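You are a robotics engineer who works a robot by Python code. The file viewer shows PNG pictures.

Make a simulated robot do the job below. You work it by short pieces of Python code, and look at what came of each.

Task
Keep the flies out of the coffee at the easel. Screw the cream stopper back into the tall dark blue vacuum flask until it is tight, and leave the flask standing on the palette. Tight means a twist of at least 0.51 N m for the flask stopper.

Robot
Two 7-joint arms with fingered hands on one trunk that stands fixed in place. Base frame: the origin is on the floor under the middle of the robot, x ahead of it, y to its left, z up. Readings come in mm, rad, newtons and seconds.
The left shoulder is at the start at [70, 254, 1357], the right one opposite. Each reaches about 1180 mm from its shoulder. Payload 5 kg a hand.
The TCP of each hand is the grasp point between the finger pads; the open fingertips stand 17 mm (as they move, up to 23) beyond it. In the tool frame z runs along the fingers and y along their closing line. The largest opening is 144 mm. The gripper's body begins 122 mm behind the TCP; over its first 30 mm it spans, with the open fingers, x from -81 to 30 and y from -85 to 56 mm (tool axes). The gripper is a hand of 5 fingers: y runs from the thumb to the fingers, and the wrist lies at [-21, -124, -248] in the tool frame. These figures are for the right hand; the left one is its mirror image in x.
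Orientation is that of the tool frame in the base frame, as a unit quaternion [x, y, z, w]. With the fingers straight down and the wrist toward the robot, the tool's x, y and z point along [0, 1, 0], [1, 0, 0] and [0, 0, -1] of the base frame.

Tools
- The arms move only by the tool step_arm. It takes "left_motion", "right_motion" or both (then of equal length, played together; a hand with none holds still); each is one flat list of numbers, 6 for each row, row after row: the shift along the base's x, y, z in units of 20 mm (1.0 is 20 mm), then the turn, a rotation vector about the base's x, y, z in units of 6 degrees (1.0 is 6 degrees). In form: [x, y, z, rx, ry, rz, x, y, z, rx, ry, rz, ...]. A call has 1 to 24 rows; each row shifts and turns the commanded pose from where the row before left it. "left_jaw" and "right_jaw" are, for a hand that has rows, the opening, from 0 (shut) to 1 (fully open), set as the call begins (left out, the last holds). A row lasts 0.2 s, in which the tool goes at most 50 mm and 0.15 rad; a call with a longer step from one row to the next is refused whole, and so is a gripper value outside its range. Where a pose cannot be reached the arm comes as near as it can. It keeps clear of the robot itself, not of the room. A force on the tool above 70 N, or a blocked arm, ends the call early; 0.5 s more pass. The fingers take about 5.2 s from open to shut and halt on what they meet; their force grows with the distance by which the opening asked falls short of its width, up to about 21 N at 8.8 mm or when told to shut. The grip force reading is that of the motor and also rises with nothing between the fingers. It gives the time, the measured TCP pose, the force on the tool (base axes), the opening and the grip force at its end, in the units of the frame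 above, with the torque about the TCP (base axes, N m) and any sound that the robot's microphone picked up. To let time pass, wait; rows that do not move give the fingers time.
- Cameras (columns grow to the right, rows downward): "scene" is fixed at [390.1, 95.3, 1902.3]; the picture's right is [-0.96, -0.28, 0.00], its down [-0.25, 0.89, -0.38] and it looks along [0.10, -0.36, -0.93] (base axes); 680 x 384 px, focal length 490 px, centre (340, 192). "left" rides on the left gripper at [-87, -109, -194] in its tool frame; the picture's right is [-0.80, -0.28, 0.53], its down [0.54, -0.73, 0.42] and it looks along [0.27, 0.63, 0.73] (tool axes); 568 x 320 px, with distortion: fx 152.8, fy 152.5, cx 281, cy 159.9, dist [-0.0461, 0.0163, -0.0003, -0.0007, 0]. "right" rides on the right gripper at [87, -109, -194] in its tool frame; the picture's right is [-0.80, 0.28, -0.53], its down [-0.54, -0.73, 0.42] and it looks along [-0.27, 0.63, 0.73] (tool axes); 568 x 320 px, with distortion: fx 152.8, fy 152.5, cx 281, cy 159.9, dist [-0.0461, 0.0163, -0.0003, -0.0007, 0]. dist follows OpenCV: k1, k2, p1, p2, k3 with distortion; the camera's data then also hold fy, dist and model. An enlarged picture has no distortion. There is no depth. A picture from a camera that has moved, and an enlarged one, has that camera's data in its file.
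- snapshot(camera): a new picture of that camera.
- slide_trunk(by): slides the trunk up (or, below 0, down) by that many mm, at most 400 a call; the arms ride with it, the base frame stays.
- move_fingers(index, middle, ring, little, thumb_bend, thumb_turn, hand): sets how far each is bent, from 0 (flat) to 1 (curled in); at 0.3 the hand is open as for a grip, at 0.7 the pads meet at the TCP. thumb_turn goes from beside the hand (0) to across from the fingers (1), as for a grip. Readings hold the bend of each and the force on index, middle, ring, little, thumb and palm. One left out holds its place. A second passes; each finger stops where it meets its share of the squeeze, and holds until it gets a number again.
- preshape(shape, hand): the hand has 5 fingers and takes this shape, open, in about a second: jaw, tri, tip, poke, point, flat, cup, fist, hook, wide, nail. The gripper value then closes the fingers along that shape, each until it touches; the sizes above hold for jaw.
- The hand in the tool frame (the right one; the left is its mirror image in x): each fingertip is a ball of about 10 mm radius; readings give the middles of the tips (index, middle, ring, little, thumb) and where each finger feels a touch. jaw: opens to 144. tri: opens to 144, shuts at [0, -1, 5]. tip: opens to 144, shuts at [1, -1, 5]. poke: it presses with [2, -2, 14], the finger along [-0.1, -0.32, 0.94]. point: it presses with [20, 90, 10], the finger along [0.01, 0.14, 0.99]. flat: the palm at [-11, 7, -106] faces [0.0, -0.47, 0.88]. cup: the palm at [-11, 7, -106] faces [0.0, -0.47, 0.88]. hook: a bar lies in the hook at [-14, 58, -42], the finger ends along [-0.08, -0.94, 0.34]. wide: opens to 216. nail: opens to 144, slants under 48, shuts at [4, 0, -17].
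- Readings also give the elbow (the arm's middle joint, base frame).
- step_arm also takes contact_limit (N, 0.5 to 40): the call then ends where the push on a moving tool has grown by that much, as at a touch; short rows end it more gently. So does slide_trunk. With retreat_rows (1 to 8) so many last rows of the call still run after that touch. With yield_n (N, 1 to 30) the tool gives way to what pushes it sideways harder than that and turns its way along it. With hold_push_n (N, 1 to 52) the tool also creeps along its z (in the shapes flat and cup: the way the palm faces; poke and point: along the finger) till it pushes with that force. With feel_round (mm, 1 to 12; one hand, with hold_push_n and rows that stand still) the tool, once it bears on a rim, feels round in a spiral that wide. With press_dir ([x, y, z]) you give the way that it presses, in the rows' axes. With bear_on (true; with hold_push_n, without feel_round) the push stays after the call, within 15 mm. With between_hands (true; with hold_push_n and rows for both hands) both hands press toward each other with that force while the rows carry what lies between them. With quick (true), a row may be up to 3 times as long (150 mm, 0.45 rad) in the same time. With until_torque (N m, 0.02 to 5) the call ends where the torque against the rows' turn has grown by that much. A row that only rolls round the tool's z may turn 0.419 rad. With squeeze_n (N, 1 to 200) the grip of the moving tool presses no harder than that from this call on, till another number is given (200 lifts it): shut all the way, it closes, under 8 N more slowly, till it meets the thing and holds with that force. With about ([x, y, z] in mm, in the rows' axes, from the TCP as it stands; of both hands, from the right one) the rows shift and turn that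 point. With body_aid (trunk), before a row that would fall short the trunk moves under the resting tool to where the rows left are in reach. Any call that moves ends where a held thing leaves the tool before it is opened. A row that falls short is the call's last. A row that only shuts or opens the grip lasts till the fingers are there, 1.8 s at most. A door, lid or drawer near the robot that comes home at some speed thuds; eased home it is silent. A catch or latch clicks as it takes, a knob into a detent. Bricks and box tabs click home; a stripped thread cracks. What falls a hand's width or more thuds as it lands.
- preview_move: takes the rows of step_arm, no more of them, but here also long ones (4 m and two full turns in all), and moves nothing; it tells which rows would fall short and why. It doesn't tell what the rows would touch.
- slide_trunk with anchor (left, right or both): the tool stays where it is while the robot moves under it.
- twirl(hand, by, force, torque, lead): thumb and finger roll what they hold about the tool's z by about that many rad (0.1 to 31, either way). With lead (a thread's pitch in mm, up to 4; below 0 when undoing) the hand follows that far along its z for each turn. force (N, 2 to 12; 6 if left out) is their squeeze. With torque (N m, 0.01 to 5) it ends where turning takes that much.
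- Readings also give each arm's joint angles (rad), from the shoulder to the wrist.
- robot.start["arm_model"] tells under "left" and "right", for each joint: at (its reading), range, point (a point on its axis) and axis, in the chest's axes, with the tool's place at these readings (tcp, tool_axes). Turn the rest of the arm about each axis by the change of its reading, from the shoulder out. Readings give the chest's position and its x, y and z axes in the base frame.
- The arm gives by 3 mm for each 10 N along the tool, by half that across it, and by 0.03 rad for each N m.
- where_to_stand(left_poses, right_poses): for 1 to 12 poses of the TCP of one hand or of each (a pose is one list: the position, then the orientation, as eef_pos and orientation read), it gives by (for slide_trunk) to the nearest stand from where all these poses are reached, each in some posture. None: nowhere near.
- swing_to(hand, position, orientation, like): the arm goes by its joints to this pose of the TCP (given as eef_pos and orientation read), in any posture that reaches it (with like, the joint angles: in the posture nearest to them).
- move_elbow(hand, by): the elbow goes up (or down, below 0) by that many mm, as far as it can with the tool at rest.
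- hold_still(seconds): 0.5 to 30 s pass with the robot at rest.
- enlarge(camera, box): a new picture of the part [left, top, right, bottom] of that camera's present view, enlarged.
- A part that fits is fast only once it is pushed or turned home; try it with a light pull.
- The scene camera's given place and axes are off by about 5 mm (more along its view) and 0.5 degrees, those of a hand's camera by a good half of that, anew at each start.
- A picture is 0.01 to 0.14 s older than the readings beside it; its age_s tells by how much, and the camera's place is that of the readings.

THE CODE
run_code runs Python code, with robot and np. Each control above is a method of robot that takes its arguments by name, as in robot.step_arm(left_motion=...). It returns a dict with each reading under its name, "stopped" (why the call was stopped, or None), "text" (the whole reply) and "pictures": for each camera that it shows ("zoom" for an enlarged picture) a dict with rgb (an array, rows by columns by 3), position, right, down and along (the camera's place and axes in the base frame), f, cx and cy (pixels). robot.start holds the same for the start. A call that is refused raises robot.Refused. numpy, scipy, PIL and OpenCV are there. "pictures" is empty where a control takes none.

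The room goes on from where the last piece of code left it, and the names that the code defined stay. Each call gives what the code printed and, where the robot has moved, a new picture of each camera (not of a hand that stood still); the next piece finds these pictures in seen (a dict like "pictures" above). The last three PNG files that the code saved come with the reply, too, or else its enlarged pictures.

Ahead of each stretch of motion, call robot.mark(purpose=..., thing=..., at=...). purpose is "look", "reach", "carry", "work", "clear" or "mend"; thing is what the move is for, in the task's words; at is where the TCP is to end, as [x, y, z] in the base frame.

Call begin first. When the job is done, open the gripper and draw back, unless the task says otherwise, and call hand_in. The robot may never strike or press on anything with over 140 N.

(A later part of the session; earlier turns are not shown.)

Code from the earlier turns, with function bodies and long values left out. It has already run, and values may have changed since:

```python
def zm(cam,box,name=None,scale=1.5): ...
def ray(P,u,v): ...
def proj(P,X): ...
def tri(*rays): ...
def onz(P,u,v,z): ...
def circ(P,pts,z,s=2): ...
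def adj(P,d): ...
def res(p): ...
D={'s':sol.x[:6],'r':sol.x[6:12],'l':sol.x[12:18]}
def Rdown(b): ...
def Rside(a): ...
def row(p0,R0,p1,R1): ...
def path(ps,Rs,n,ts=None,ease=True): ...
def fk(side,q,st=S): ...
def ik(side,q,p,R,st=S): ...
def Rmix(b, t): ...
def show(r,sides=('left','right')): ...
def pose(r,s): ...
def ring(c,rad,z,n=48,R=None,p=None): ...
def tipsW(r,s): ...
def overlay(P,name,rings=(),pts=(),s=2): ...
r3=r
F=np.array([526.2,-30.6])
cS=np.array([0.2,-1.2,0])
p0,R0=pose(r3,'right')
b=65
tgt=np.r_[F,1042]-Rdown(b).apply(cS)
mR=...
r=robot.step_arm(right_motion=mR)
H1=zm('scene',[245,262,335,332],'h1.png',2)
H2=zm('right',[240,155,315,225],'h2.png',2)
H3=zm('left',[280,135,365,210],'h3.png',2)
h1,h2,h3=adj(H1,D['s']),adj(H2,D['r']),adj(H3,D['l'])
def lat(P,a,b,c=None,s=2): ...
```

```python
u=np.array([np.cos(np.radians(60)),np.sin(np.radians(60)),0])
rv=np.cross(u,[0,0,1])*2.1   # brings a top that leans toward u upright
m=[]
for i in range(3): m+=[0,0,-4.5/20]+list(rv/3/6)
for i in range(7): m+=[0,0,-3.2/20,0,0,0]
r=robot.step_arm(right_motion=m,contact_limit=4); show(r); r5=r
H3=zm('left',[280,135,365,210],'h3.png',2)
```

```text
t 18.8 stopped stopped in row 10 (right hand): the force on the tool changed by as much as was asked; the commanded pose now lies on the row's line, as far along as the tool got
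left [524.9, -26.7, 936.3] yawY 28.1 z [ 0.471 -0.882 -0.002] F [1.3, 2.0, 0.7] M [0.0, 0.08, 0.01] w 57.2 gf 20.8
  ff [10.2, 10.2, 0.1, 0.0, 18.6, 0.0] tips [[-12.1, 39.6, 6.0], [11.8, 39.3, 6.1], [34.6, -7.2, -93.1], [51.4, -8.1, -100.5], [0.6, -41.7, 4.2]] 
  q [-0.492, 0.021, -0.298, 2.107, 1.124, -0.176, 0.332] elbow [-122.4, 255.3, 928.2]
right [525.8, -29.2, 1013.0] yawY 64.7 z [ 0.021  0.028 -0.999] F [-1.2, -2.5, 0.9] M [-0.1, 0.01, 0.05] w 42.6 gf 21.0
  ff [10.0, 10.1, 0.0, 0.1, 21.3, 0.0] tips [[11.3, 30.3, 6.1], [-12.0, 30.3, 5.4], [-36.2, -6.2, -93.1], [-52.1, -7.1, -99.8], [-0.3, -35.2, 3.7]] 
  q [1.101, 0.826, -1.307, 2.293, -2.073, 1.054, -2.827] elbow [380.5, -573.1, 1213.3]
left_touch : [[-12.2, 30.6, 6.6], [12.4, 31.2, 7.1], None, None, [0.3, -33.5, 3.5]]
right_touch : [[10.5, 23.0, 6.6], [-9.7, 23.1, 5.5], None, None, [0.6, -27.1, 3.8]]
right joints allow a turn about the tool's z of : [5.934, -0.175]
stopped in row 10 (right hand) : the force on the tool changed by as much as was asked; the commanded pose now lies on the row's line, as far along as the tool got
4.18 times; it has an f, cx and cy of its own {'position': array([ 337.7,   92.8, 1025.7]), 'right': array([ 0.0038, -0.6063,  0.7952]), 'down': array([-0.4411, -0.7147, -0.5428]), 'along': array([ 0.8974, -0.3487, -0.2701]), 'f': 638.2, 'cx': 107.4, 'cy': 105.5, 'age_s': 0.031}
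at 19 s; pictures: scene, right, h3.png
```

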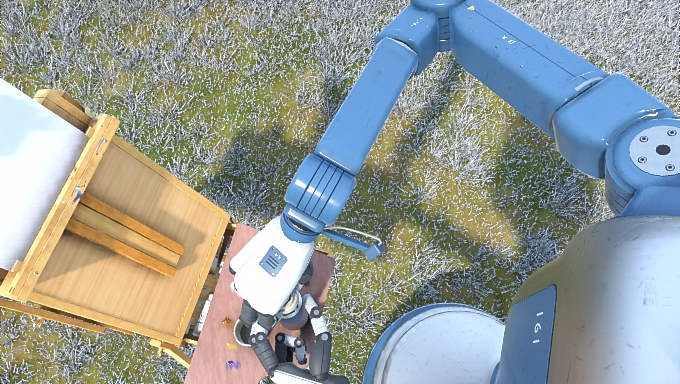

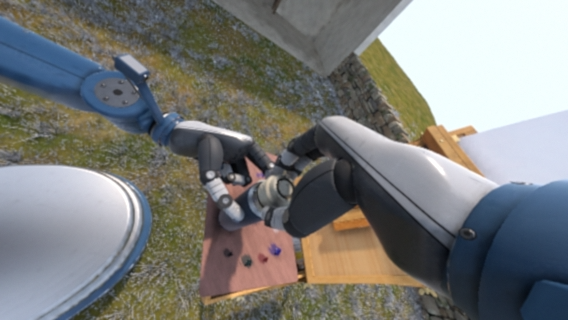

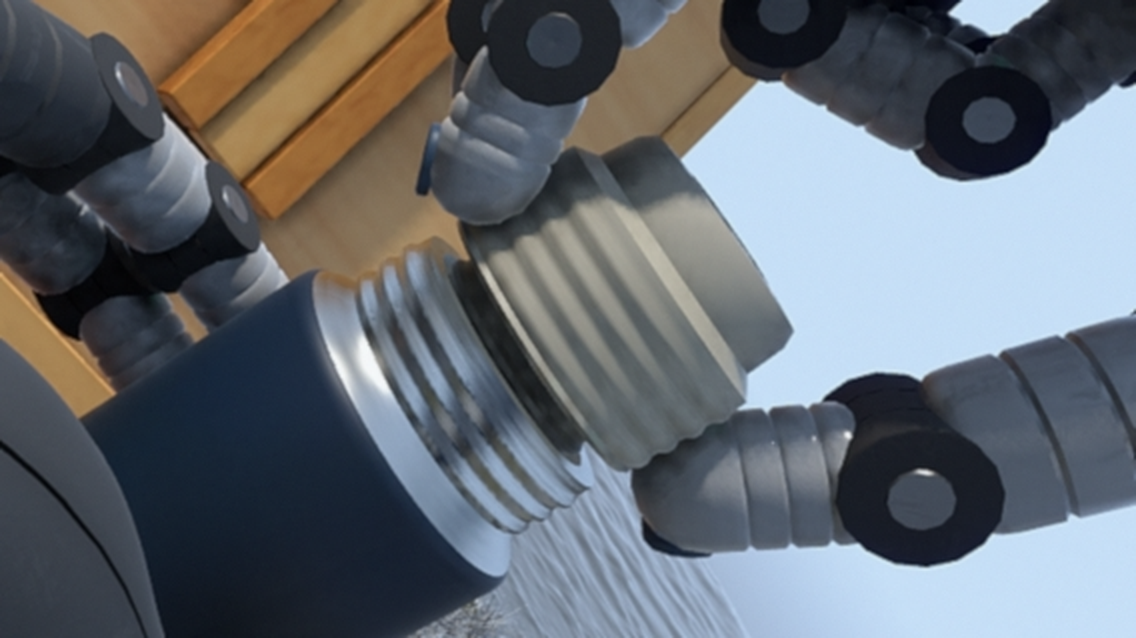

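```python
h3=adj(H3,D['l'])
for n,a,b_ in [('rim',(435,237),(590,487)),('skirt bot',(461,226),(626,472)),('skirt top',(574,146),(746,400)),('top',(660,136),(793,332))]:
    print(n,lat(h3,a,b_))
p0,R0=pose(r5,'right'); ab=[float(x) for x in R0.apply([0.2,-1.2,5])]
m=[]
for i in range(24):
    a=min(8.4,3+2*i)
    m+=list(-u*0.4/20 if i<2 else np.zeros(3))+[0,0,-a/6]
print(robot.preview_move(right_motion=m)['text'])
robot.mark(purpose='work',thing='cream stopper',at=[525.5,-30.5,1009])
r=robot.step_arm(right_motion=m,about=ab,hold_push_n=4,until_torque=0.45); show(r); r6=r
H3=zm('left',[280,135,365,210],'h3.png',2)
```

```text
rim {'off': np.float64(-0.66), 'r': np.float64(24.83), 'z': [np.float64(994.6), np.float64(994.1)]}
skirt bot {'off': np.float64(-1.4), 'r': np.float64(24.76), 'z': [np.float64(999.4), np.float64(1000.5)]}
skirt top {'off': np.float64(-0.38), 'r': np.float64(24.96), 'z': [np.float64(1022.8), np.float64(1023.0)]}
top {'off': np.float64(-0.69), 'r': np.float64(19.01), 'z': [np.float64(1035.3), np.float64(1035.0)]}
every row is in reach
right fingertips at the last pose, as now bent (base frame): [[518.0, -60.0, 1008.0], [499.0, -46.0, 1009.0], [504.0, 0.0, 1106.0], [491.0, 11.0, 1113.0], [547.0, -1.0, 1007.0]]
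t 24.1 stopped None
left [524.3, -25.4, 937.2] yawY 27.9 z [ 0.469 -0.883 -0.002] F [0.0, -1.1, 0.6] M [-0.05, 0.01, 0.0] w 56.7 gf 20.6
  ff [9.8, 9.9, 0.0, 0.0, 19.7, 0.1] tips [[-12.3, 37.7, 5.9], [12.3, 37.8, 5.9], [34.6, -7.2, -93.1], [51.4, -8.1, -100.5], [0.6, -41.7, 4.2]] 
  q [-0.492, 0.024, -0.3, 2.107, 1.124, -0.175, 0.332] elbow [-123.5, 256.1, 927.2]
right [526.5, -28.7, 1010.8] yawY -126.7 z [-0.03  -0.028 -0.999] F [0.6, 0.6, 2.8] M [0.09, -0.04, 0.06] w 43.1 gf 21.0
  ff [10.4, 10.5, 0.1, 0.1, 20.0, 0.0] tips [[13.3, 30.1, 6.0], [-12.0, 30.3, 5.4], [-36.2, -6.2, -93.1], [-52.1, -7.1, -99.8], [-1.7, -36.0, 4.1]] 
  q [1.517, 0.248, -1.728, 1.761, -1.255, 1.976, 0.646] elbow [532.2, -333.7, 1328.2]
left_touch : [[-12.6, 30.9, 5.7], [11.8, 31.0, 5.7], None, None, [0.0, -32.8, 3.1]]
right_touch : [[10.5, 22.6, 5.7], [-9.2, 23.6, 5.4], None, None, [-1.0, -27.5, 3.7]]
right joints allow a turn about the tool's z of : [2.618, -3.491]
4.18 times; it has an f, cx and cy of its own {'position': array([ 338.4,   93.9, 1024.9]), 'right': array([ 0.0035, -0.6051,  0.7962]), 'down': array([-0.4426, -0.7149, -0.5413]), 'along': array([ 0.8967, -0.3505, -0.2702]), 'f': 638.2, 'cx': 107.4, 'cy': 105.5, 'age_s': 0.038}
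at 24 s; pictures: scene, right, h3.png
```

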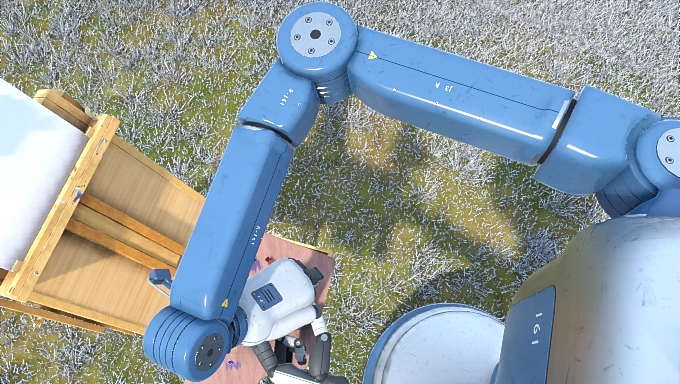

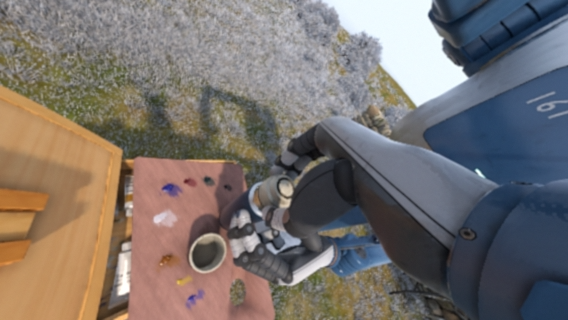

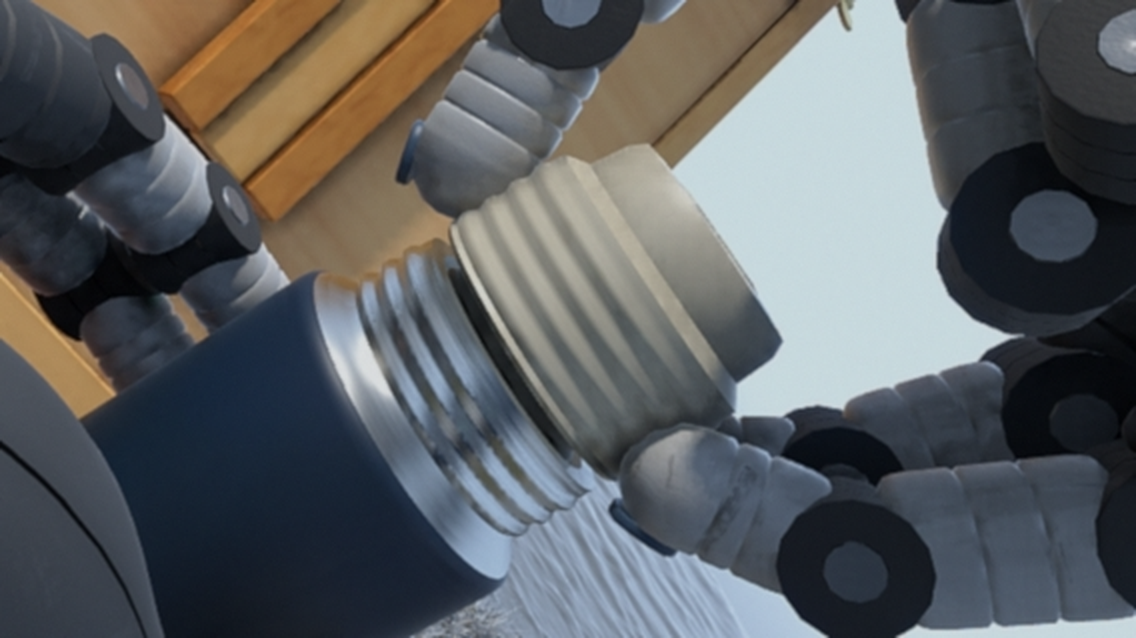

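```python
p0,R0=pose(r6,'right'); ab=[float(x) for x in R0.apply([0.2,-1.4,5])]
print(robot.preview_move(right_motion=[0,0,0,0,0,-8.4/6]*24)['text'].split('\n')[0])
m=[0,0,0,0,0,-4/6]+[0,0,0,0,0,-6.2/6]*23
t=robot.preview_move(right_motion=m)['text']; print(t)
if t.startswith('every'):
    r=robot.step_arm(right_motion=m,about=ab,hold_push_n=4,until_torque=0.4); show(r); r7=r
    H3=zm('left',[280,135,365,210],'h3.png',2)
```

```text
right hand would fall short: row 24 (row 24: joint 5, 7 at its end (1 is at the shoulder); short by 1.0 mm and 0.122 rad; another posture of the arm reaches the last pose; with body_aid the robot looks for a place from which the rows are in reach)
every row is in reach
right fingertips at the last pose, as now bent (base frame): [[514.0, 0.0, 1004.0], [539.0, -1.0, 1005.0], [560.0, -42.0, 1102.0], [577.0, -44.0, 1109.0], [524.0, -65.0, 1003.0]]
t 29.5 stopped None
left [524.9, -25.3, 937.1] yawY 27.9 z [ 0.469 -0.883 -0.002] F [1.7, 1.9, 0.6] M [-0.01, 0.0, -0.04] w 56.7 gf 21.1
  ff [10.4, 10.3, 0.1, 0.0, 18.6, 0.1] tips [[-12.3, 37.7, 5.9], [12.4, 38.3, 6.1], [34.6, -7.2, -93.1], [51.4, -8.1, -100.5], [0.6, -41.7, 4.2]] 
  q [-0.49, 0.023, -0.298, 2.107, 1.124, -0.176, 0.333] elbow [-120.4, 253.4, 928.0]
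right [527.0, -29.9, 1008.9] yawY 86.7 z [ 0.009  0.04  -0.999] F [-2.6, 0.2, 3.9] M [-0.06, -0.05, 0.01] w 43.7 gf 21.2
  ff [10.2, 10.4, 0.0, 0.0, 21.0, 0.1] tips [[11.7, 29.7, 4.9], [-12.9, 30.3, 4.9], [-36.2, -6.2, -93.1], [-52.1, -7.1, -99.8], [-1.7, -36.0, 4.1]] 
  q [1.499, 0.82, -1.738, 2.168, -1.607, 0.742, 2.923] elbow [412.1, -573.2, 1326.3]
left_touch : [[-12.7, 31.1, 5.4], [11.7, 31.6, 6.3], None, None, [-0.1, -33.5, 3.4]]
right_touch : [[10.1, 23.2, 4.3], [-10.1, 23.3, 5.2], None, None, [-0.7, -27.3, 4.2]]
right joints allow a turn about the tool's z of : [0.0, -6.109]
4.18 times; it has an f, cx and cy of its own {'position': array([ 337.9,   92.6, 1024.5]), 'right': array([ 0.0028, -0.6047,  0.7964]), 'down': array([-0.4424, -0.715 , -0.5414]), 'along': array([ 0.8968, -0.3508, -0.2695]), 'f': 638.2, 'cx': 107.4, 'cy': 105.5, 'age_s': 0.029}
at 29 s; pictures: scene, right, h3.png
```

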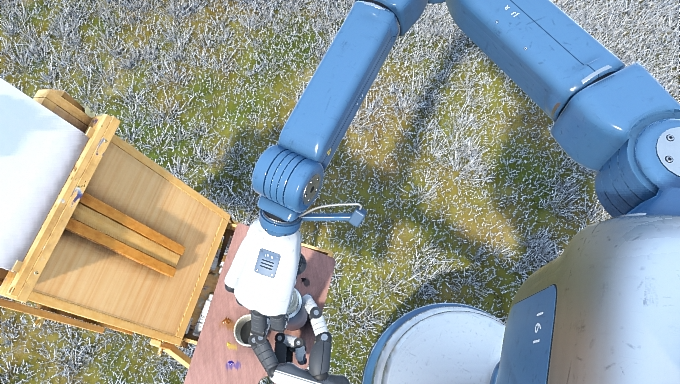

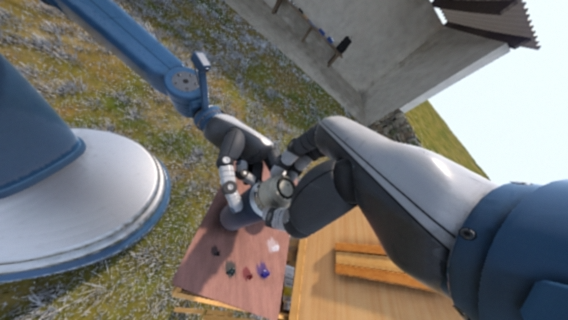

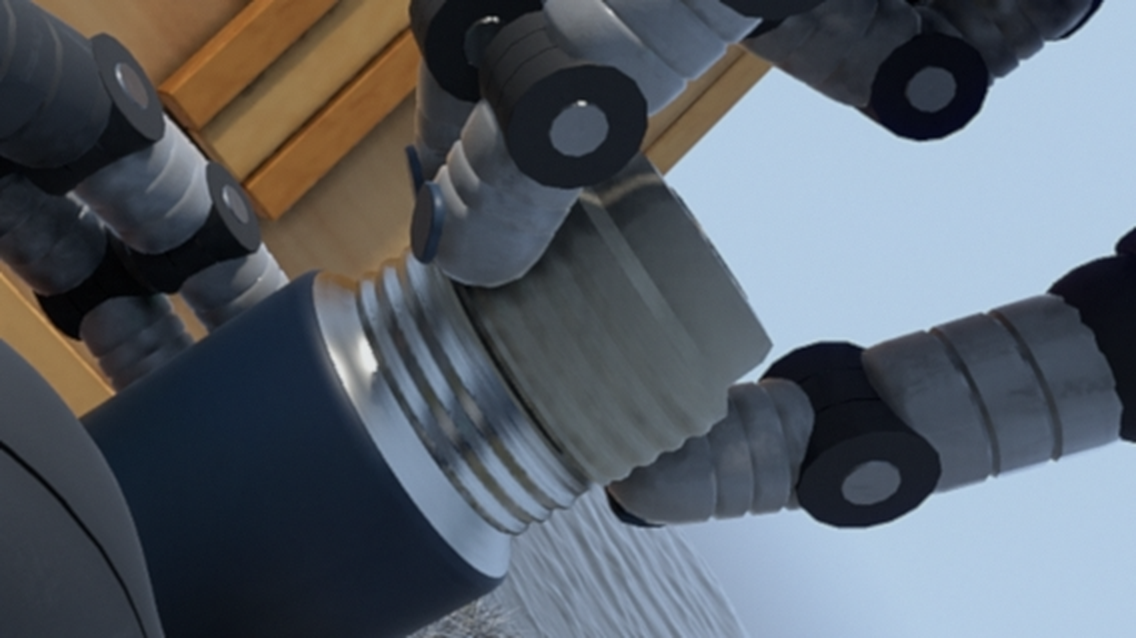

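```python
h3=adj(H3,D['l']); print(lat(h3,(435,237),(590,487)),lat(h3,(445,233),(606,485)))
p0,R0=pose(r7,'right'); zz=R0.apply([0,0,1]); lv=np.degrees(np.cross(zz,[0,0,-1]))
m=[0]*6*2+([0,0,1/20]+list(lv/2/6))*2
for a in [5,10,15,18,18,18,18,18,18,18,16,12,6]: m+=[0,0,0,0,0,a/6]
print(robot.preview_move(right_motion=m)['text'])
robot.mark(purpose='work',thing='cream stopper',at=[527,-30,1011])
r=robot.step_arm(right_motion=m,right_jaw=0.5); show(r); r8=r
H3=zm('left',[280,135,365,210],'h3.png',2);H2=zm('right',[240,155,315,225],'h2.png',2)
```

```text
{'off': np.float64(-1.16), 'r': np.float64(24.8), 'z': [np.float64(993.6), np.float64(993.2)]} {'off': np.float64(-1.8), 'r': np.float64(25.1), 'z': [np.float64(995.4), np.float64(995.7)]}
every row is in reach
right fingertips at the last pose, as now bent (base frame): [[542.0, -57.0, 1003.0], [517.0, -60.0, 1004.0], [490.0, -27.0, 1102.0], [473.0, -28.0, 1110.0], [521.0, 6.0, 1005.0]]
t 35.0 stopped None
left [524.4, -25.7, 937.1] yawY 28.1 z [ 0.471 -0.882 -0.   ] F [-0.8, -0.8, 0.1] M [-0.02, 0.03, -0.02] w 55.8 gf 21.6
  ff [9.9, 9.9, 0.0, 0.1, 20.1, 0.0] tips [[-12.3, 37.7, 5.9], [11.2, 37.4, 6.1], [36.1, -5.6, -92.4], [52.4, -6.4, -100.2], [0.6, -41.7, 4.2]] 
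  q [-0.492, 0.024, -0.3, 2.107, 1.126, -0.171, 0.33] elbow [-120.9, 255.7, 926.0]
right [525.3, -29.0, 1009.8] yawY -83.0 z [-0.002 -0.    -1.   ] F [-0.2, 0.0, -0.2] M [0.05, -0.02, -0.01] w 72.0 gf 0.0
  ff [0.0, 0.1, 0.0, 0.1, 0.1, 0.1] tips [[12.6, 45.9, 5.0], [-13.1, 45.7, 4.7], [-35.3, -9.4, -78.6], [-50.7, -11.4, -88.2], [-0.1, -46.6, 4.2]] 
  q [1.761, 0.175, -1.974, 1.988, -1.494, 1.806, 0.073] elbow [528.8, -302.9, 1432.3]
left_touch : [[-11.8, 31.1, 7.5], [12.4, 30.5, 7.0], None, None, [0.3, -33.5, 3.7]]
right joints allow a turn about the tool's z of : [3.316, -2.618]
4.18 times; it has an f, cx and cy of its own {'position': array([ 337.6,   94.2, 1025.3]), 'right': array([ 0.003 , -0.6034,  0.7975]), 'down': array([-0.4424, -0.7159, -0.5401]), 'along': array([ 0.8968, -0.3512, -0.2691]), 'f': 638.2, 'cx': 107.4, 'cy': 105.5, 'age_s': 0.053}
4.50 times; it has an f, cx and cy of its own {'position': array([ 600.6,   92.2, 1202.7]), 'right': array([-0.7544, -0.3772,  0.5373]), 'down': array([-0.6278,  0.6536, -0.4226]), 'along': array([-0.1919, -0.6561, -0.7299]), 'f': 688.1, 'cx': 299.7, 'cy': 22.0, 'age_s': 0.033}
at 35 s; pictures: scene, right, h3.png, h2.png
```

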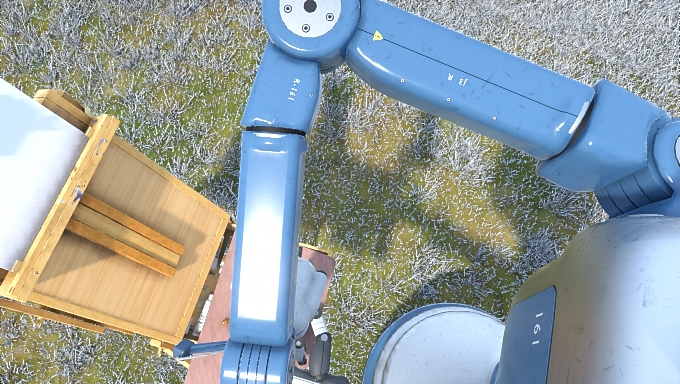

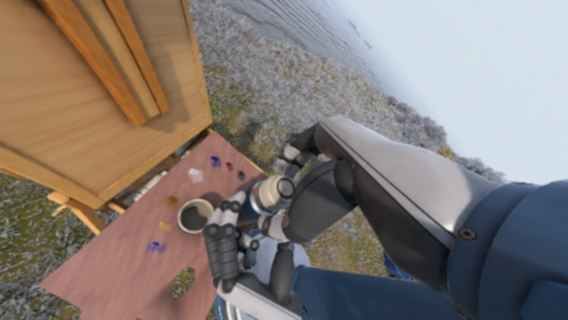

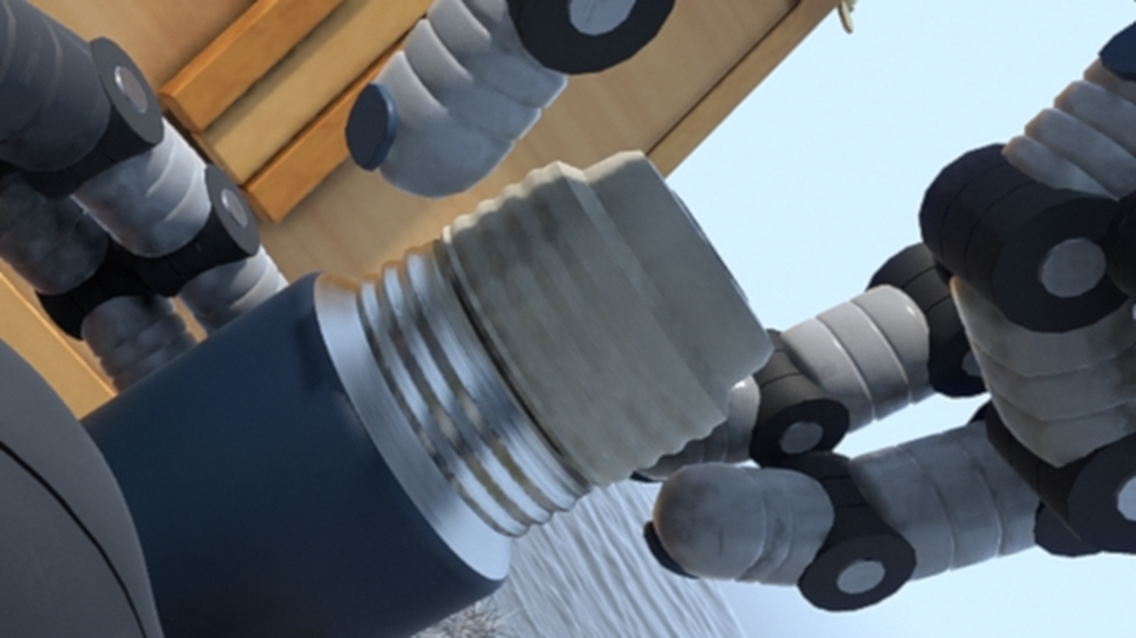

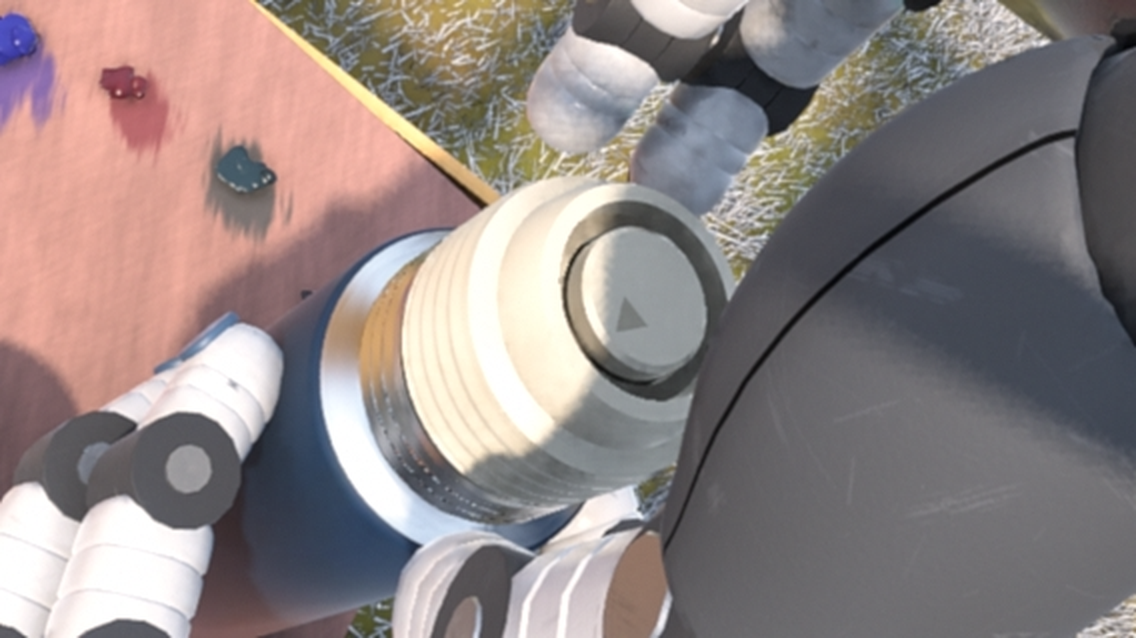

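```python
r=robot.step_arm(right_motion=[0]*6,right_jaw=0); show(r,('right',))
if min(r['right_finger forces'][i] for i in (0,1,4))>7:
    p0,R0=pose(r,'right'); ab=[float(x) for x in R0.apply([0,-1.2,0])]
    m=[0,0,0,0,0,-3/6]+[0,0,0,0,0,-5.5/6]*23
    print(robot.preview_move(right_motion=m)['text'].split('\n')[0])
    r=robot.step_arm(right_motion=m,about=ab,hold_push_n=4,until_torque=0.35); show(r); r9=r
    H3=zm('left',[280,135,365,210],'h3.png',2);H2=zm('right',[240,155,315,225],'h2.png',2)
```

```text
t 37.2 stopped None
right [525.1, -29.3, 1010.0] yawY -83.0 z [-0.002 -0.    -1.   ] F [0.0, -0.8, 1.4] M [-0.03, 0.02, 0.0] w 43.7 gf 20.7
  ff [9.2, 10.2, 0.0, 0.0, 18.8, 0.0] tips [[13.2, 29.9, 5.6], [-11.6, 31.3, 5.7], [-35.6, -10.4, -87.1], [-51.2, -9.4, -95.4], [-0.1, -34.2, 4.1]] 
  q [1.761, 0.175, -1.974, 1.988, -1.494, 1.806, 0.073] elbow [528.8, -302.9, 1432.3]
left_mean force : [0.01, -0.29, 0.13]
left_touch : [[-12.2, 31.1, 6.9], [12.2, 30.3, 6.2], None, None, [0.3, -33.5, 2.9]]
right_mean force : [-0.01, -0.39, 0.1]
right_touch : [[10.2, 23.8, 5.7], [-9.3, 23.9, 6.1], None, None, [1.3, -25.5, 4.6]]
right joints allow a turn about the tool's z of : [3.316, -2.618]
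every row is in reach
t 41.8 stopped stopped in row 20 (right hand): the torque grew by the amount asked; the commanded pose is now the measured one
left [523.4, -25.2, 937.7] yawY 27.1 z [ 0.455 -0.89  -0.001] F [-0.4, -0.1, -0.1] M [0.0, 0.03, -0.24] w 56.8 gf 20.7
  ff [10.5, 10.2, 0.0, 0.0, 20.0, 0.1] tips [[-12.3, 37.7, 5.9], [11.2, 37.4, 6.1], [36.1, -5.6, -92.4], [52.4, -6.4, -100.2], [-1.0, -41.0, 4.2]] 
  q [-0.487, 0.04, -0.298, 2.108, 1.136, -0.183, 0.337] elbow [-120.0, 261.8, 925.3]
right [523.5, -28.0, 1008.9] yawY 175.2 z [-0.002 -0.007 -1.   ] F [-1.1, -0.7, 1.5] M [0.01, 0.02, 0.25] w 42.4 gf 21.2
  ff [10.3, 9.7, 0.1, 0.1, 19.8, 0.1] tips [[13.2, 29.9, 5.6], [-12.4, 32.4, 5.5], [-34.9, -6.0, -93.1], [-51.9, -8.1, -100.4], [-2.2, -34.1, 4.1]] 
  q [1.646, 0.41, -1.878, 1.752, -0.911, 1.443, 1.279] elbow [508.9, -411.6, 1378.6]
left_touch : [[-12.2, 30.5, 6.2], [12.5, 30.7, 5.7], None, None, [-0.2, -32.9, 4.1]]
right_touch : [[10.1, 23.9, 6.0], [-10.2, 25.3, 6.1], None, None, [-0.9, -26.7, 3.6]]
right joints allow a turn about the tool's z of : [1.571, -4.538]
stopped in row 20 (right hand) : the torque grew by the amount asked; the commanded pose is now the measured one
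4.18 times; it has an f, cx and cy of its own {'position': array([ 339.9,   98.5, 1025.5]), 'right': array([-0.0042, -0.6041,  0.7968]), 'down': array([-0.4544, -0.7086, -0.5398]), 'along': array([ 0.8908, -0.3644, -0.2715]), 'f': 638.2, 'cx': 107.4, 'cy': 105.5, 'age_s': 0.029}
4.50 times; it has an f, cx and cy of its own {'position': array([ 627.5, -121.6, 1203.1]), 'right': array([-0.2135,  0.8218,  0.5283]), 'down': array([ 0.7677,  0.4755, -0.4295]), 'along': array([-0.6041,  0.3139, -0.7324]), 'f': 688.1, 'cx': 299.7, 'cy': 22.0, 'age_s': 0.042}
at 42 s; pictures: scene, right, h3.png, h2.png
```

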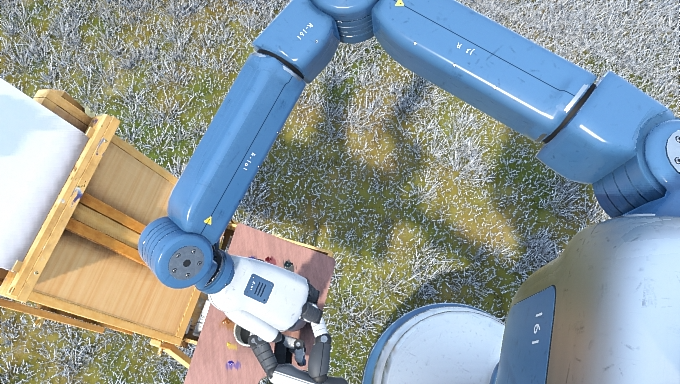

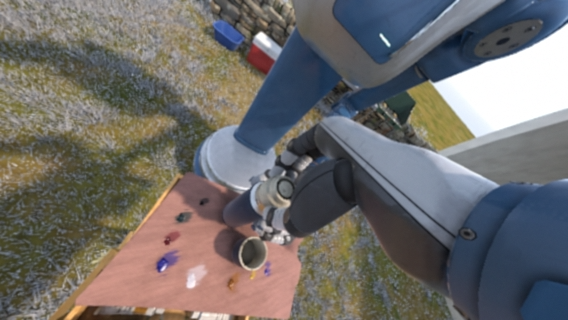

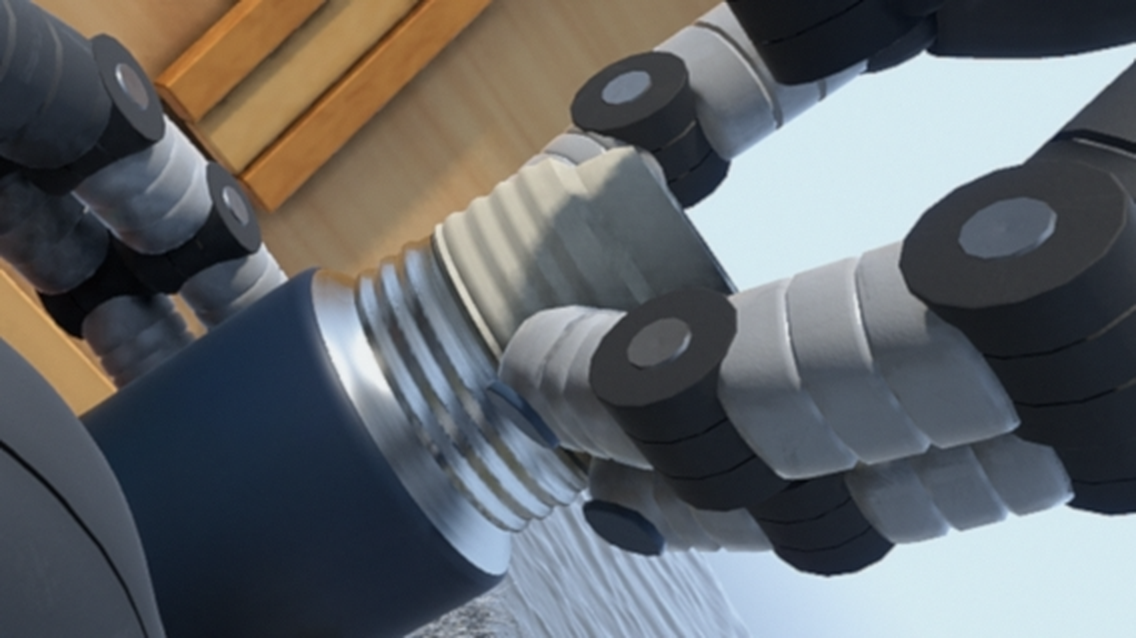

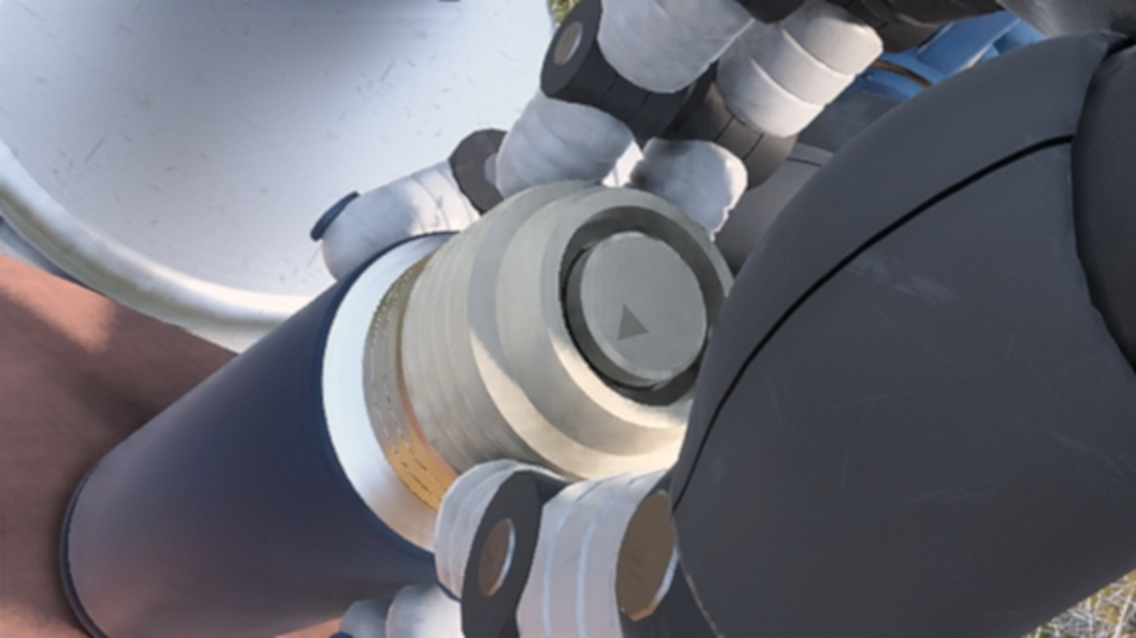

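```python
p0,R0=pose(r9,'right'); ab=[float(x) for x in R0.apply([0,-0.6,0])]
m=[0,0,0,0,0,-1.5/6]*16
r=robot.step_arm(right_motion=m,about=ab,hold_push_n=4,until_torque=0.45); show(r); r10=r
print(r['text'])
H3=zm('left',[280,135,365,210],'h3.png',2);H2=zm('right',[240,155,315,225],'h2.png',2)
```

```text
t 47.1 stopped stopped in row 11 (right hand): the torque grew by the amount asked; the commanded pose is now the measured one
left [523.6, -25.5, 936.8] yawY 25.4 z [ 0.428 -0.904 -0.001] F [1.9, -0.7, 0.8] M [-0.04, -0.01, -0.61] w 57.4 gf 21.2
  ff [11.0, 11.5, 0.0, 0.0, 21.3, 0.0] tips [[-11.9, 39.5, 6.1], [12.0, 39.1, 4.5], [36.1, -5.6, -92.4], [52.4, -6.4, -100.2], [-0.4, -40.9, 3.8]] 
  q [-0.475, 0.059, -0.298, 2.108, 1.148, -0.206, 0.347] elbow [-113.5, 270.1, 924.5]
right [523.7, -28.0, 1008.8] yawY 162.0 z [-0.005 -0.006 -1.   ] F [0.2, 0.8, 1.2] M [-0.03, -0.05, 0.62] w 42.3 gf 20.8
  ff [13.1, 7.8, 0.0, 0.1, 19.0, 0.1] tips [[13.2, 29.9, 5.6], [-14.2, 30.4, 6.1], [-34.9, -6.0, -93.1], [-51.9, -8.1, -100.4], [1.0, -34.4, 4.2]] 
  q [1.644, 0.469, -1.876, 1.784, -0.895, 1.328, 1.438] elbow [498.9, -437.0, 1378.1]
left_touch : [[-12.2, 30.5, 5.9], [11.5, 32.0, 5.5], None, None, [-0.6, -31.7, 3.5]]
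right_touch : [[10.2, 23.7, 5.8], [-9.2, 24.0, 5.0], None, None, [1.0, -26.1, 3.4]]
right joints allow a turn about the tool's z of : [1.396, -4.712]
stopped in row 11 (right hand) : the torque grew by the amount asked; the commanded pose is now the measured one
time: 47.1
left_eef_pos: [523.6, -25.5, 936.8]
left_orientation: [0.376, 0.599, -0.38, 0.596]
left_force: [1.9, -0.7, 0.8]
left_moment: [-0.04, -0.01, -0.61]
left_gripper_width: 57.4
left_gripper_force: 21.2
left_shape: tri
left_bend: [0.54, 0.54, 1.0, 1.0, 0.53, 1.0]
left_finger forces: [11.0, 11.5, 0.0, 0.0, 21.3, 0.0]
left_fingertips: [[-11.9, 39.5, 6.1], [12.0, 39.1, 4.5], [36.1, -5.6, -92.4], [52.4, -6.4, -100.2], [-0.4, -40.9, 3.8]]
left_touch: [[-12.2, 30.5, 5.9], [11.5, 32.0, 5.5], -, -, [-0.6, -31.7, 3.5]]
left_joint angles: [-0.475, 0.059, -0.298, 2.108, 1.148, -0.206, 0.347]
left_elbow: [-113.5, 270.1, 924.5]
right_eef_pos: [523.7, -28.0, 1008.8]
right_orientation: [-0.588, 0.809, -0.001, -0.004]
right_force: [0.2, 0.8, 1.2]
right_moment: [-0.03, -0.05, 0.62]
right_gripper_width: 42.3
right_gripper_force: 20.8
right_shape: tri
right_bend: [0.58, 0.58, 1.0, 1.0, 0.59, 1.0]
right_finger forces: [13.1, 7.8, 0.0, 0.1, 19.0, 0.1]
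right_fingertips: [[13.2, 29.9, 5.6], [-14.2, 30.4, 6.1], [-34.9, -6.0, -93.1], [-51.9, -8.1, -100.4], [1.0, -34.4, 4.2]]
right_touch: [[10.2, 23.7, 5.8], [-9.2, 24.0, 5.0], -, -, [1.0, -26.1, 3.4]]
right_joint angles: [1.644, 0.469, -1.876, 1.784, -0.895, 1.328, 1.438]
right_elbow: [498.9, -437.0, 1378.1]
right joints allow a turn about the tool's z of: [1.396, -4.712]
trunk travel left (down, up): [-455.0, 485.0]
chest position: [6.1, -0.1, 1356.0]
chest axes: [[1.0, 0.0, -0.0039], [0.0, 1.0, -0.0001], [0.0039, 0.0001, 1.0]]
stopped in row 11 (right hand): the torque grew by the amount asked; the commanded pose is now the measured one
4.18 times; it has an f, cx and cy of its own {'position': array([ 343.1,  102. , 1025.3]), 'right': array([-0.0209, -0.6034,  0.7971]), 'down': array([-0.4775, -0.6945, -0.5383]), 'along': array([ 0.8783, -0.3919, -0.2736]), 'f': 638.2, 'cx': 107.4, 'cy': 105.5, 'age_s': 0.033}
4.50 times; it has an f, cx and cy of its own {'position': array([ 603.6, -141.5, 1202.9]), 'right': array([-0.0221,  0.849 ,  0.5278]), 'down': array([ 0.8556,  0.2892, -0.4294]), 'along': array([-0.5172,  0.442 , -0.7328]), 'f': 688.1, 'cx': 299.7, 'cy': 22.0, 'age_s': 0.046}
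at 47 s; pictures: scene, right, h3.png, h2.png
```

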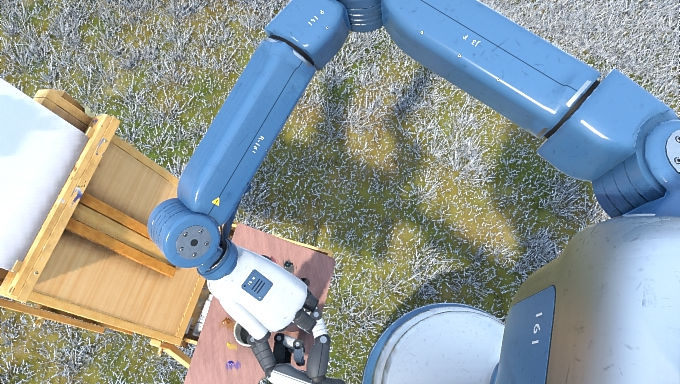

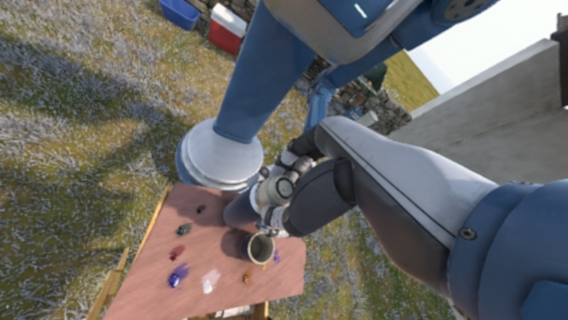

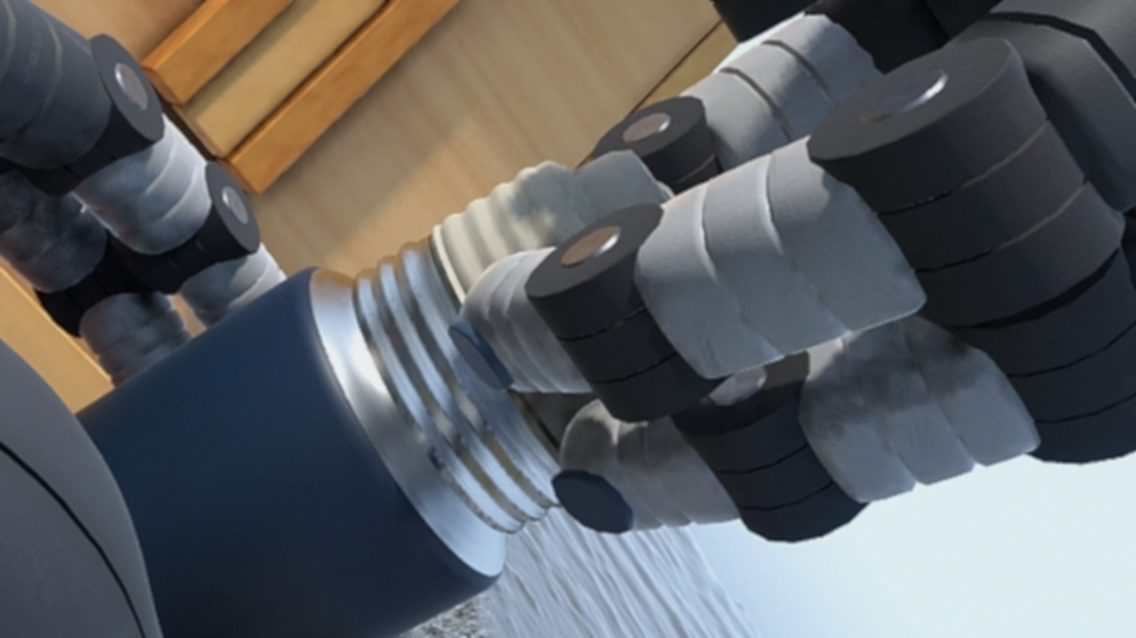

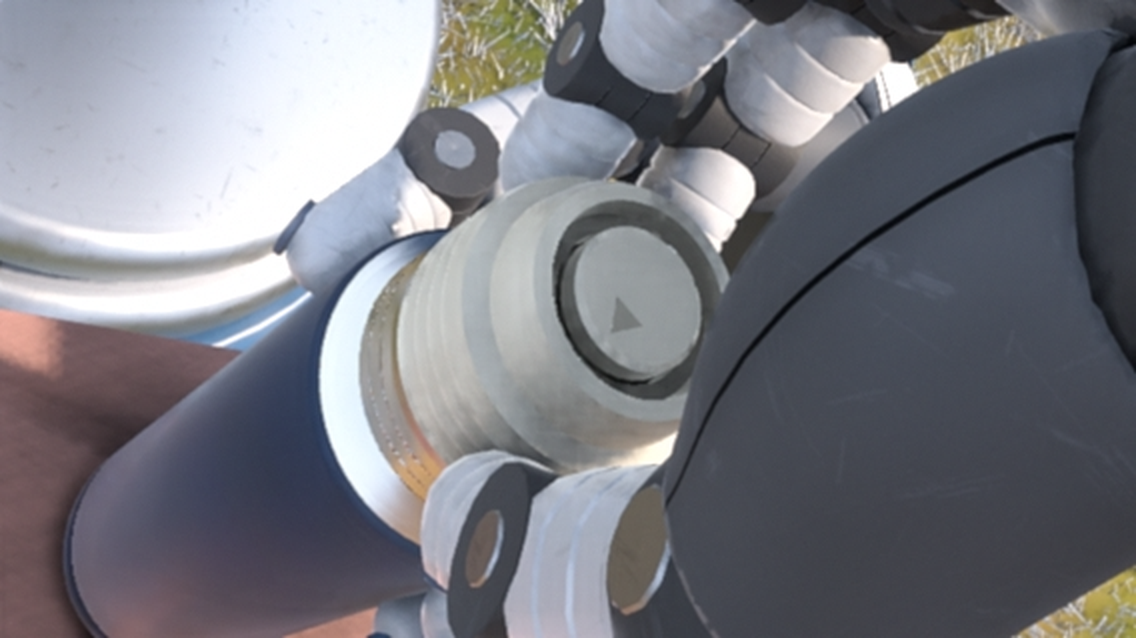

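```python
pR,R0=pose(r10,'right'); pL_,L0=pose(r10,'left')
mR,PR,RR=path([pR,pR+[0,0,60],pR+[0,-45,115],pR+[-5,-170,145]],[R0,R0,R0,R0],16)
mL,PL,RL=path([pL_,pL_-60*L0.apply([0,0,1])+[0,0,6],[478,140,985]],[L0,L0,Rside(-70)],11); mL=[0.]*30+mL
t=robot.preview_move(left_motion=mL,right_motion=mR)['text']; print(t)
if t.startswith('every'):
    robot.mark(purpose='clear',thing='cream stopper and vacuum flask',at=[float(x) for x in PR[-1]])
    r=robot.step_arm(right_motion=[0]*6,right_jaw=0.55); show(r)
    if max(r['right_finger forces'])<1 and r['right_gripper_width']>65:
        r=robot.step_arm(left_motion=mL,right_motion=mR,left_jaw=0.85,right_jaw=0.85); show(r); r11=r
        K1=zm('scene',[210,240,350,384],'k1.png',2)
        P=r['pictures']['left']; u_,v_=proj(P,np.r_[F,990])[0]
        K3=zm('left',[int(u_-30),int(v_-26),int(u_+30),int(v_+26)],'k3.png',2)
        u_,v_=proj(r['pictures']['right'],np.r_[F,950])[0]; print(u_,v_)
```

```text
max step 22.5 0.0
max step 20.0 0.015
every row is in reach
left fingertips at the last pose, as now bent (base frame): [[516.0, 149.0, 998.0], [516.0, 150.0, 974.0], [439.0, 225.0, 950.0], [435.0, 231.0, 933.0], [442.0, 122.0, 985.0]]
right fingertips at the last pose, as now bent (base frame): [[487.0, -200.0, 1148.0], [495.0, -175.0, 1147.0], [537.0, -166.0, 1246.0], [545.0, -150.0, 1253.0], [552.0, -210.0, 1149.0]]
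t 49.0 stopped None
left [523.6, -25.4, 936.8] yawY 26.5 z [ 0.446 -0.895 -0.001] F [-0.6, 0.2, 0.3] M [-0.02, -0.04, -0.06] w 56.3 gf 21.5
  ff [9.9, 10.1, 0.0, 0.0, 19.6, 0.0] tips [[-12.6, 38.0, 6.8], [11.0, 38.3, 5.0], [36.1, -5.6, -92.4], [52.4, -6.4, -100.2], [0.8, -41.1, 4.5]] 
  q [-0.482, 0.049, -0.298, 2.108, 1.141, -0.192, 0.34] elbow [-118.3, 265.8, 930.3]
right [523.7, -28.1, 1008.6] yawY 161.0 z [-0.007 -0.007 -1.   ] F [0.0, -0.4, 0.2] M [-0.01, 0.03, -0.02] w 78.9 gf 0.1
  ff [0.0, 0.1, 0.0, 0.0, 0.1, 0.1] tips [[12.4, 49.0, 5.9], [-13.1, 50.3, 6.2], [-35.2, -10.1, -78.7], [-51.4, -12.4, -86.7], [0.2, -51.8, 4.0]] 
  q [1.644, 0.475, -1.878, 1.785, -0.894, 1.318, 1.452] elbow [499.1, -438.5, 1376.6]
left_mean force : [0.69, 0.56, -0.17]
left_touch : [[-11.2, 29.9, 6.0], [12.1, 31.2, 5.6], None, None, [1.2, -33.2, 4.1]]
right_mean force : [-0.39, -0.16, 0.11]
right joints allow a turn about the tool's z of : [1.396, -4.712]
t 53.4 stopped None
left [477.0, 139.3, 984.9] yawY 21.3 z [ 0.363 -0.932 -0.004] F [-0.4, -0.5, 0.1] M [0.03, 0.0, 0.01] w 123.1 gf 0.0
  ff [0.0, 0.0, 0.0, 0.0, 0.1, 0.0] tips [[-12.6, 70.7, 5.9], [12.9, 71.0, 4.1], [34.4, -10.2, -79.1], [51.6, -12.5, -88.2], [-0.4, -73.4, 3.7]] 
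  q [-0.506, 0.848, -0.361, 2.269, 1.319, 0.239, 0.721] elbow [-53.0, 596.6, 1062.1]
right [518.9, -195.8, 1154.3] yawY 161.0 z [-0.007 -0.007 -1.   ] F [0.9, 0.7, 0.2] M [0.0, 0.02, -0.03] w 124.0 gf 0.0
  ff [0.0, 0.0, 0.1, 0.1, 0.0, 0.0] tips [[13.4, 70.6, 5.8], [-12.3, 71.5, 5.5], [-35.2, -10.1, -78.7], [-51.4, -12.4, -86.7], [0.1, -72.7, 4.0]] 
  q [1.838, 0.829, -1.805, 1.923, -0.78, 1.606, 1.381] elbow [405.3, -575.4, 1438.8]
left joints allow a turn about the tool's z of : [6.283, 0.0]
right joints allow a turn about the tool's z of : [1.571, -2.967]
2.67 times; it has an f, cx and cy of its own {'position': array([ 390.1,   95.3, 1902.3]), 'right': array([-0.9614, -0.275 ,  0.    ]), 'down': array([-0.2549,  0.8911, -0.3753]), 'along': array([ 0.1032, -0.3608, -0.9269]), 'f': 1305.4, 'cx': 500.0, 'cy': -128.0, 'age_s': 0.052}
Traceback (most recent call last):
  File "code27", line 12, in <module>
    P=r['pictures']['left']; u_,v_=proj(P,np.r_[F,990])[0]
      ~~~~~~~~~~~~~^^^^^^^^
KeyError: 'left'
at 53 s; pictures: scene, right, left, k1.png
```

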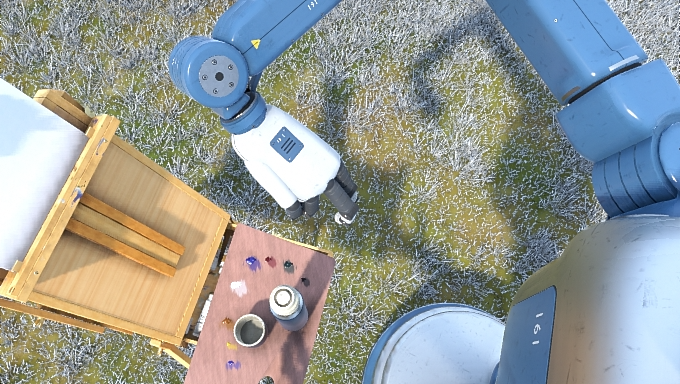

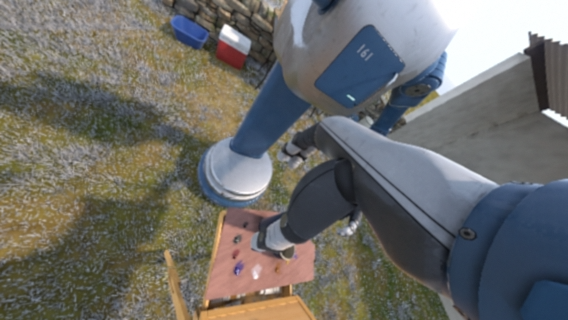

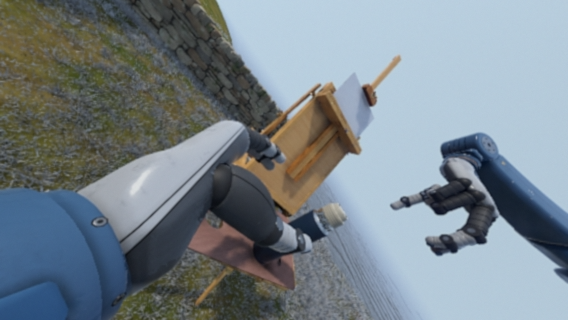

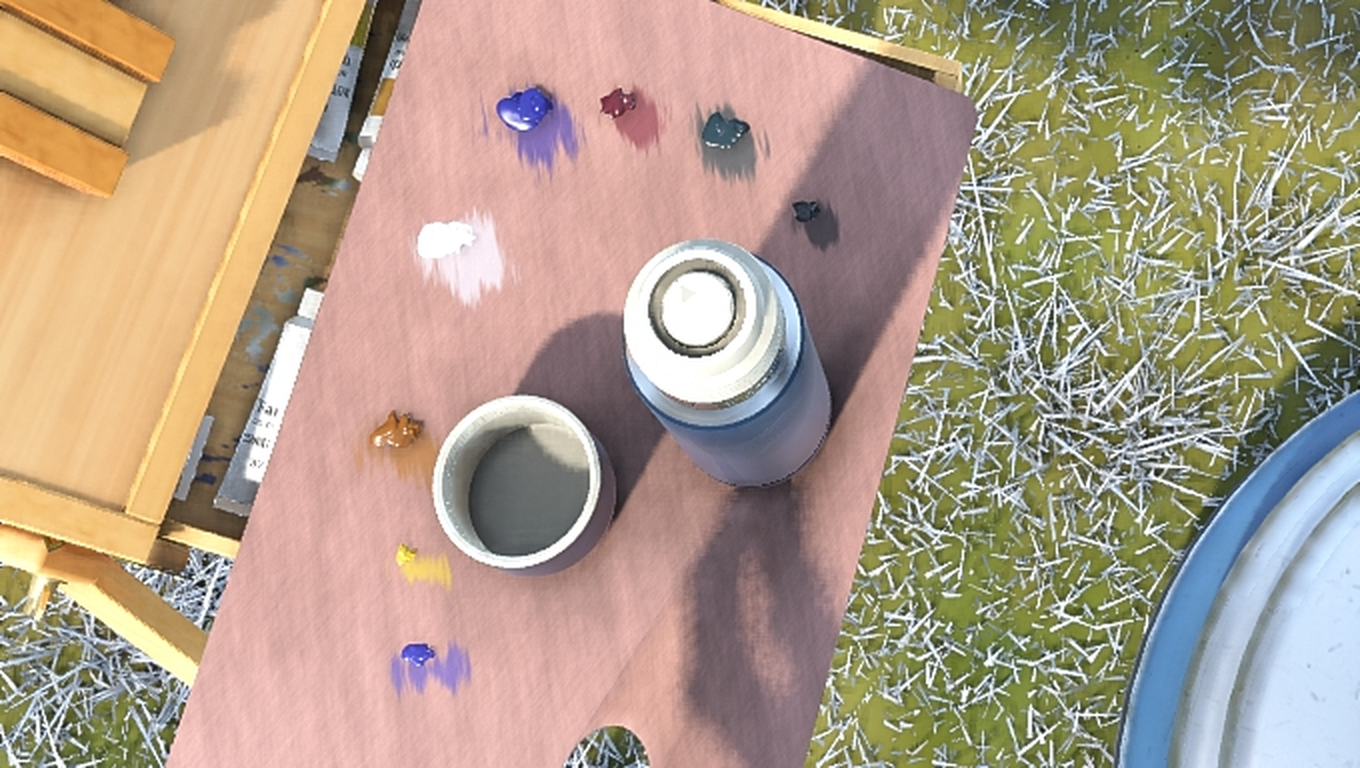

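```python
K3=zm('left',[295,192,355,244],'k3.png',2)
K2=zm('scene',[244,278,334,334],'k2.png',2)
h2=adj(H2,D['r'])
d=onz(h2,610/2,335/2,1030)-onz(h2,638/2,297/2,1030); print('mark direction while tight',np.degrees(np.arctan2(d[1],d[0])).round(0))
k1=adj(K1,D['s']); d=onz(k1,680/2,286/2,1030)-onz(k1,697/2,305/2,1030); print('mark direction now',np.degrees(np.arctan2(d[1],d[0])).round(0))
```

```text
5.92 times; it has an f, cx and cy of its own {'position': array([ 305.5,  278.5, 1071.3]), 'right': array([-0.0736, -0.6049,  0.7929]), 'down': array([-0.5206, -0.6548, -0.5479]), 'along': array([ 0.8507, -0.4531, -0.2667]), 'f': 904.1, 'cx': 18.6, 'cy': -191.2, 'age_s': 0.025}
6.86 times; it has an f, cx and cy of its own {'position': array([ 390.1,   95.3, 1902.3]), 'right': array([-0.9614, -0.275 ,  0.    ]), 'down': array([-0.2549,  0.8911, -0.3753]), 'along': array([ 0.1032, -0.3608, -0.9269]), 'f': 3356.7, 'cx': 689.7, 'cy': -589.7, 'age_s': 0.052}
mark direction while tight -35.0
mark direction now -31.0
at 53 s; pictures: k3.png, k2.png
```

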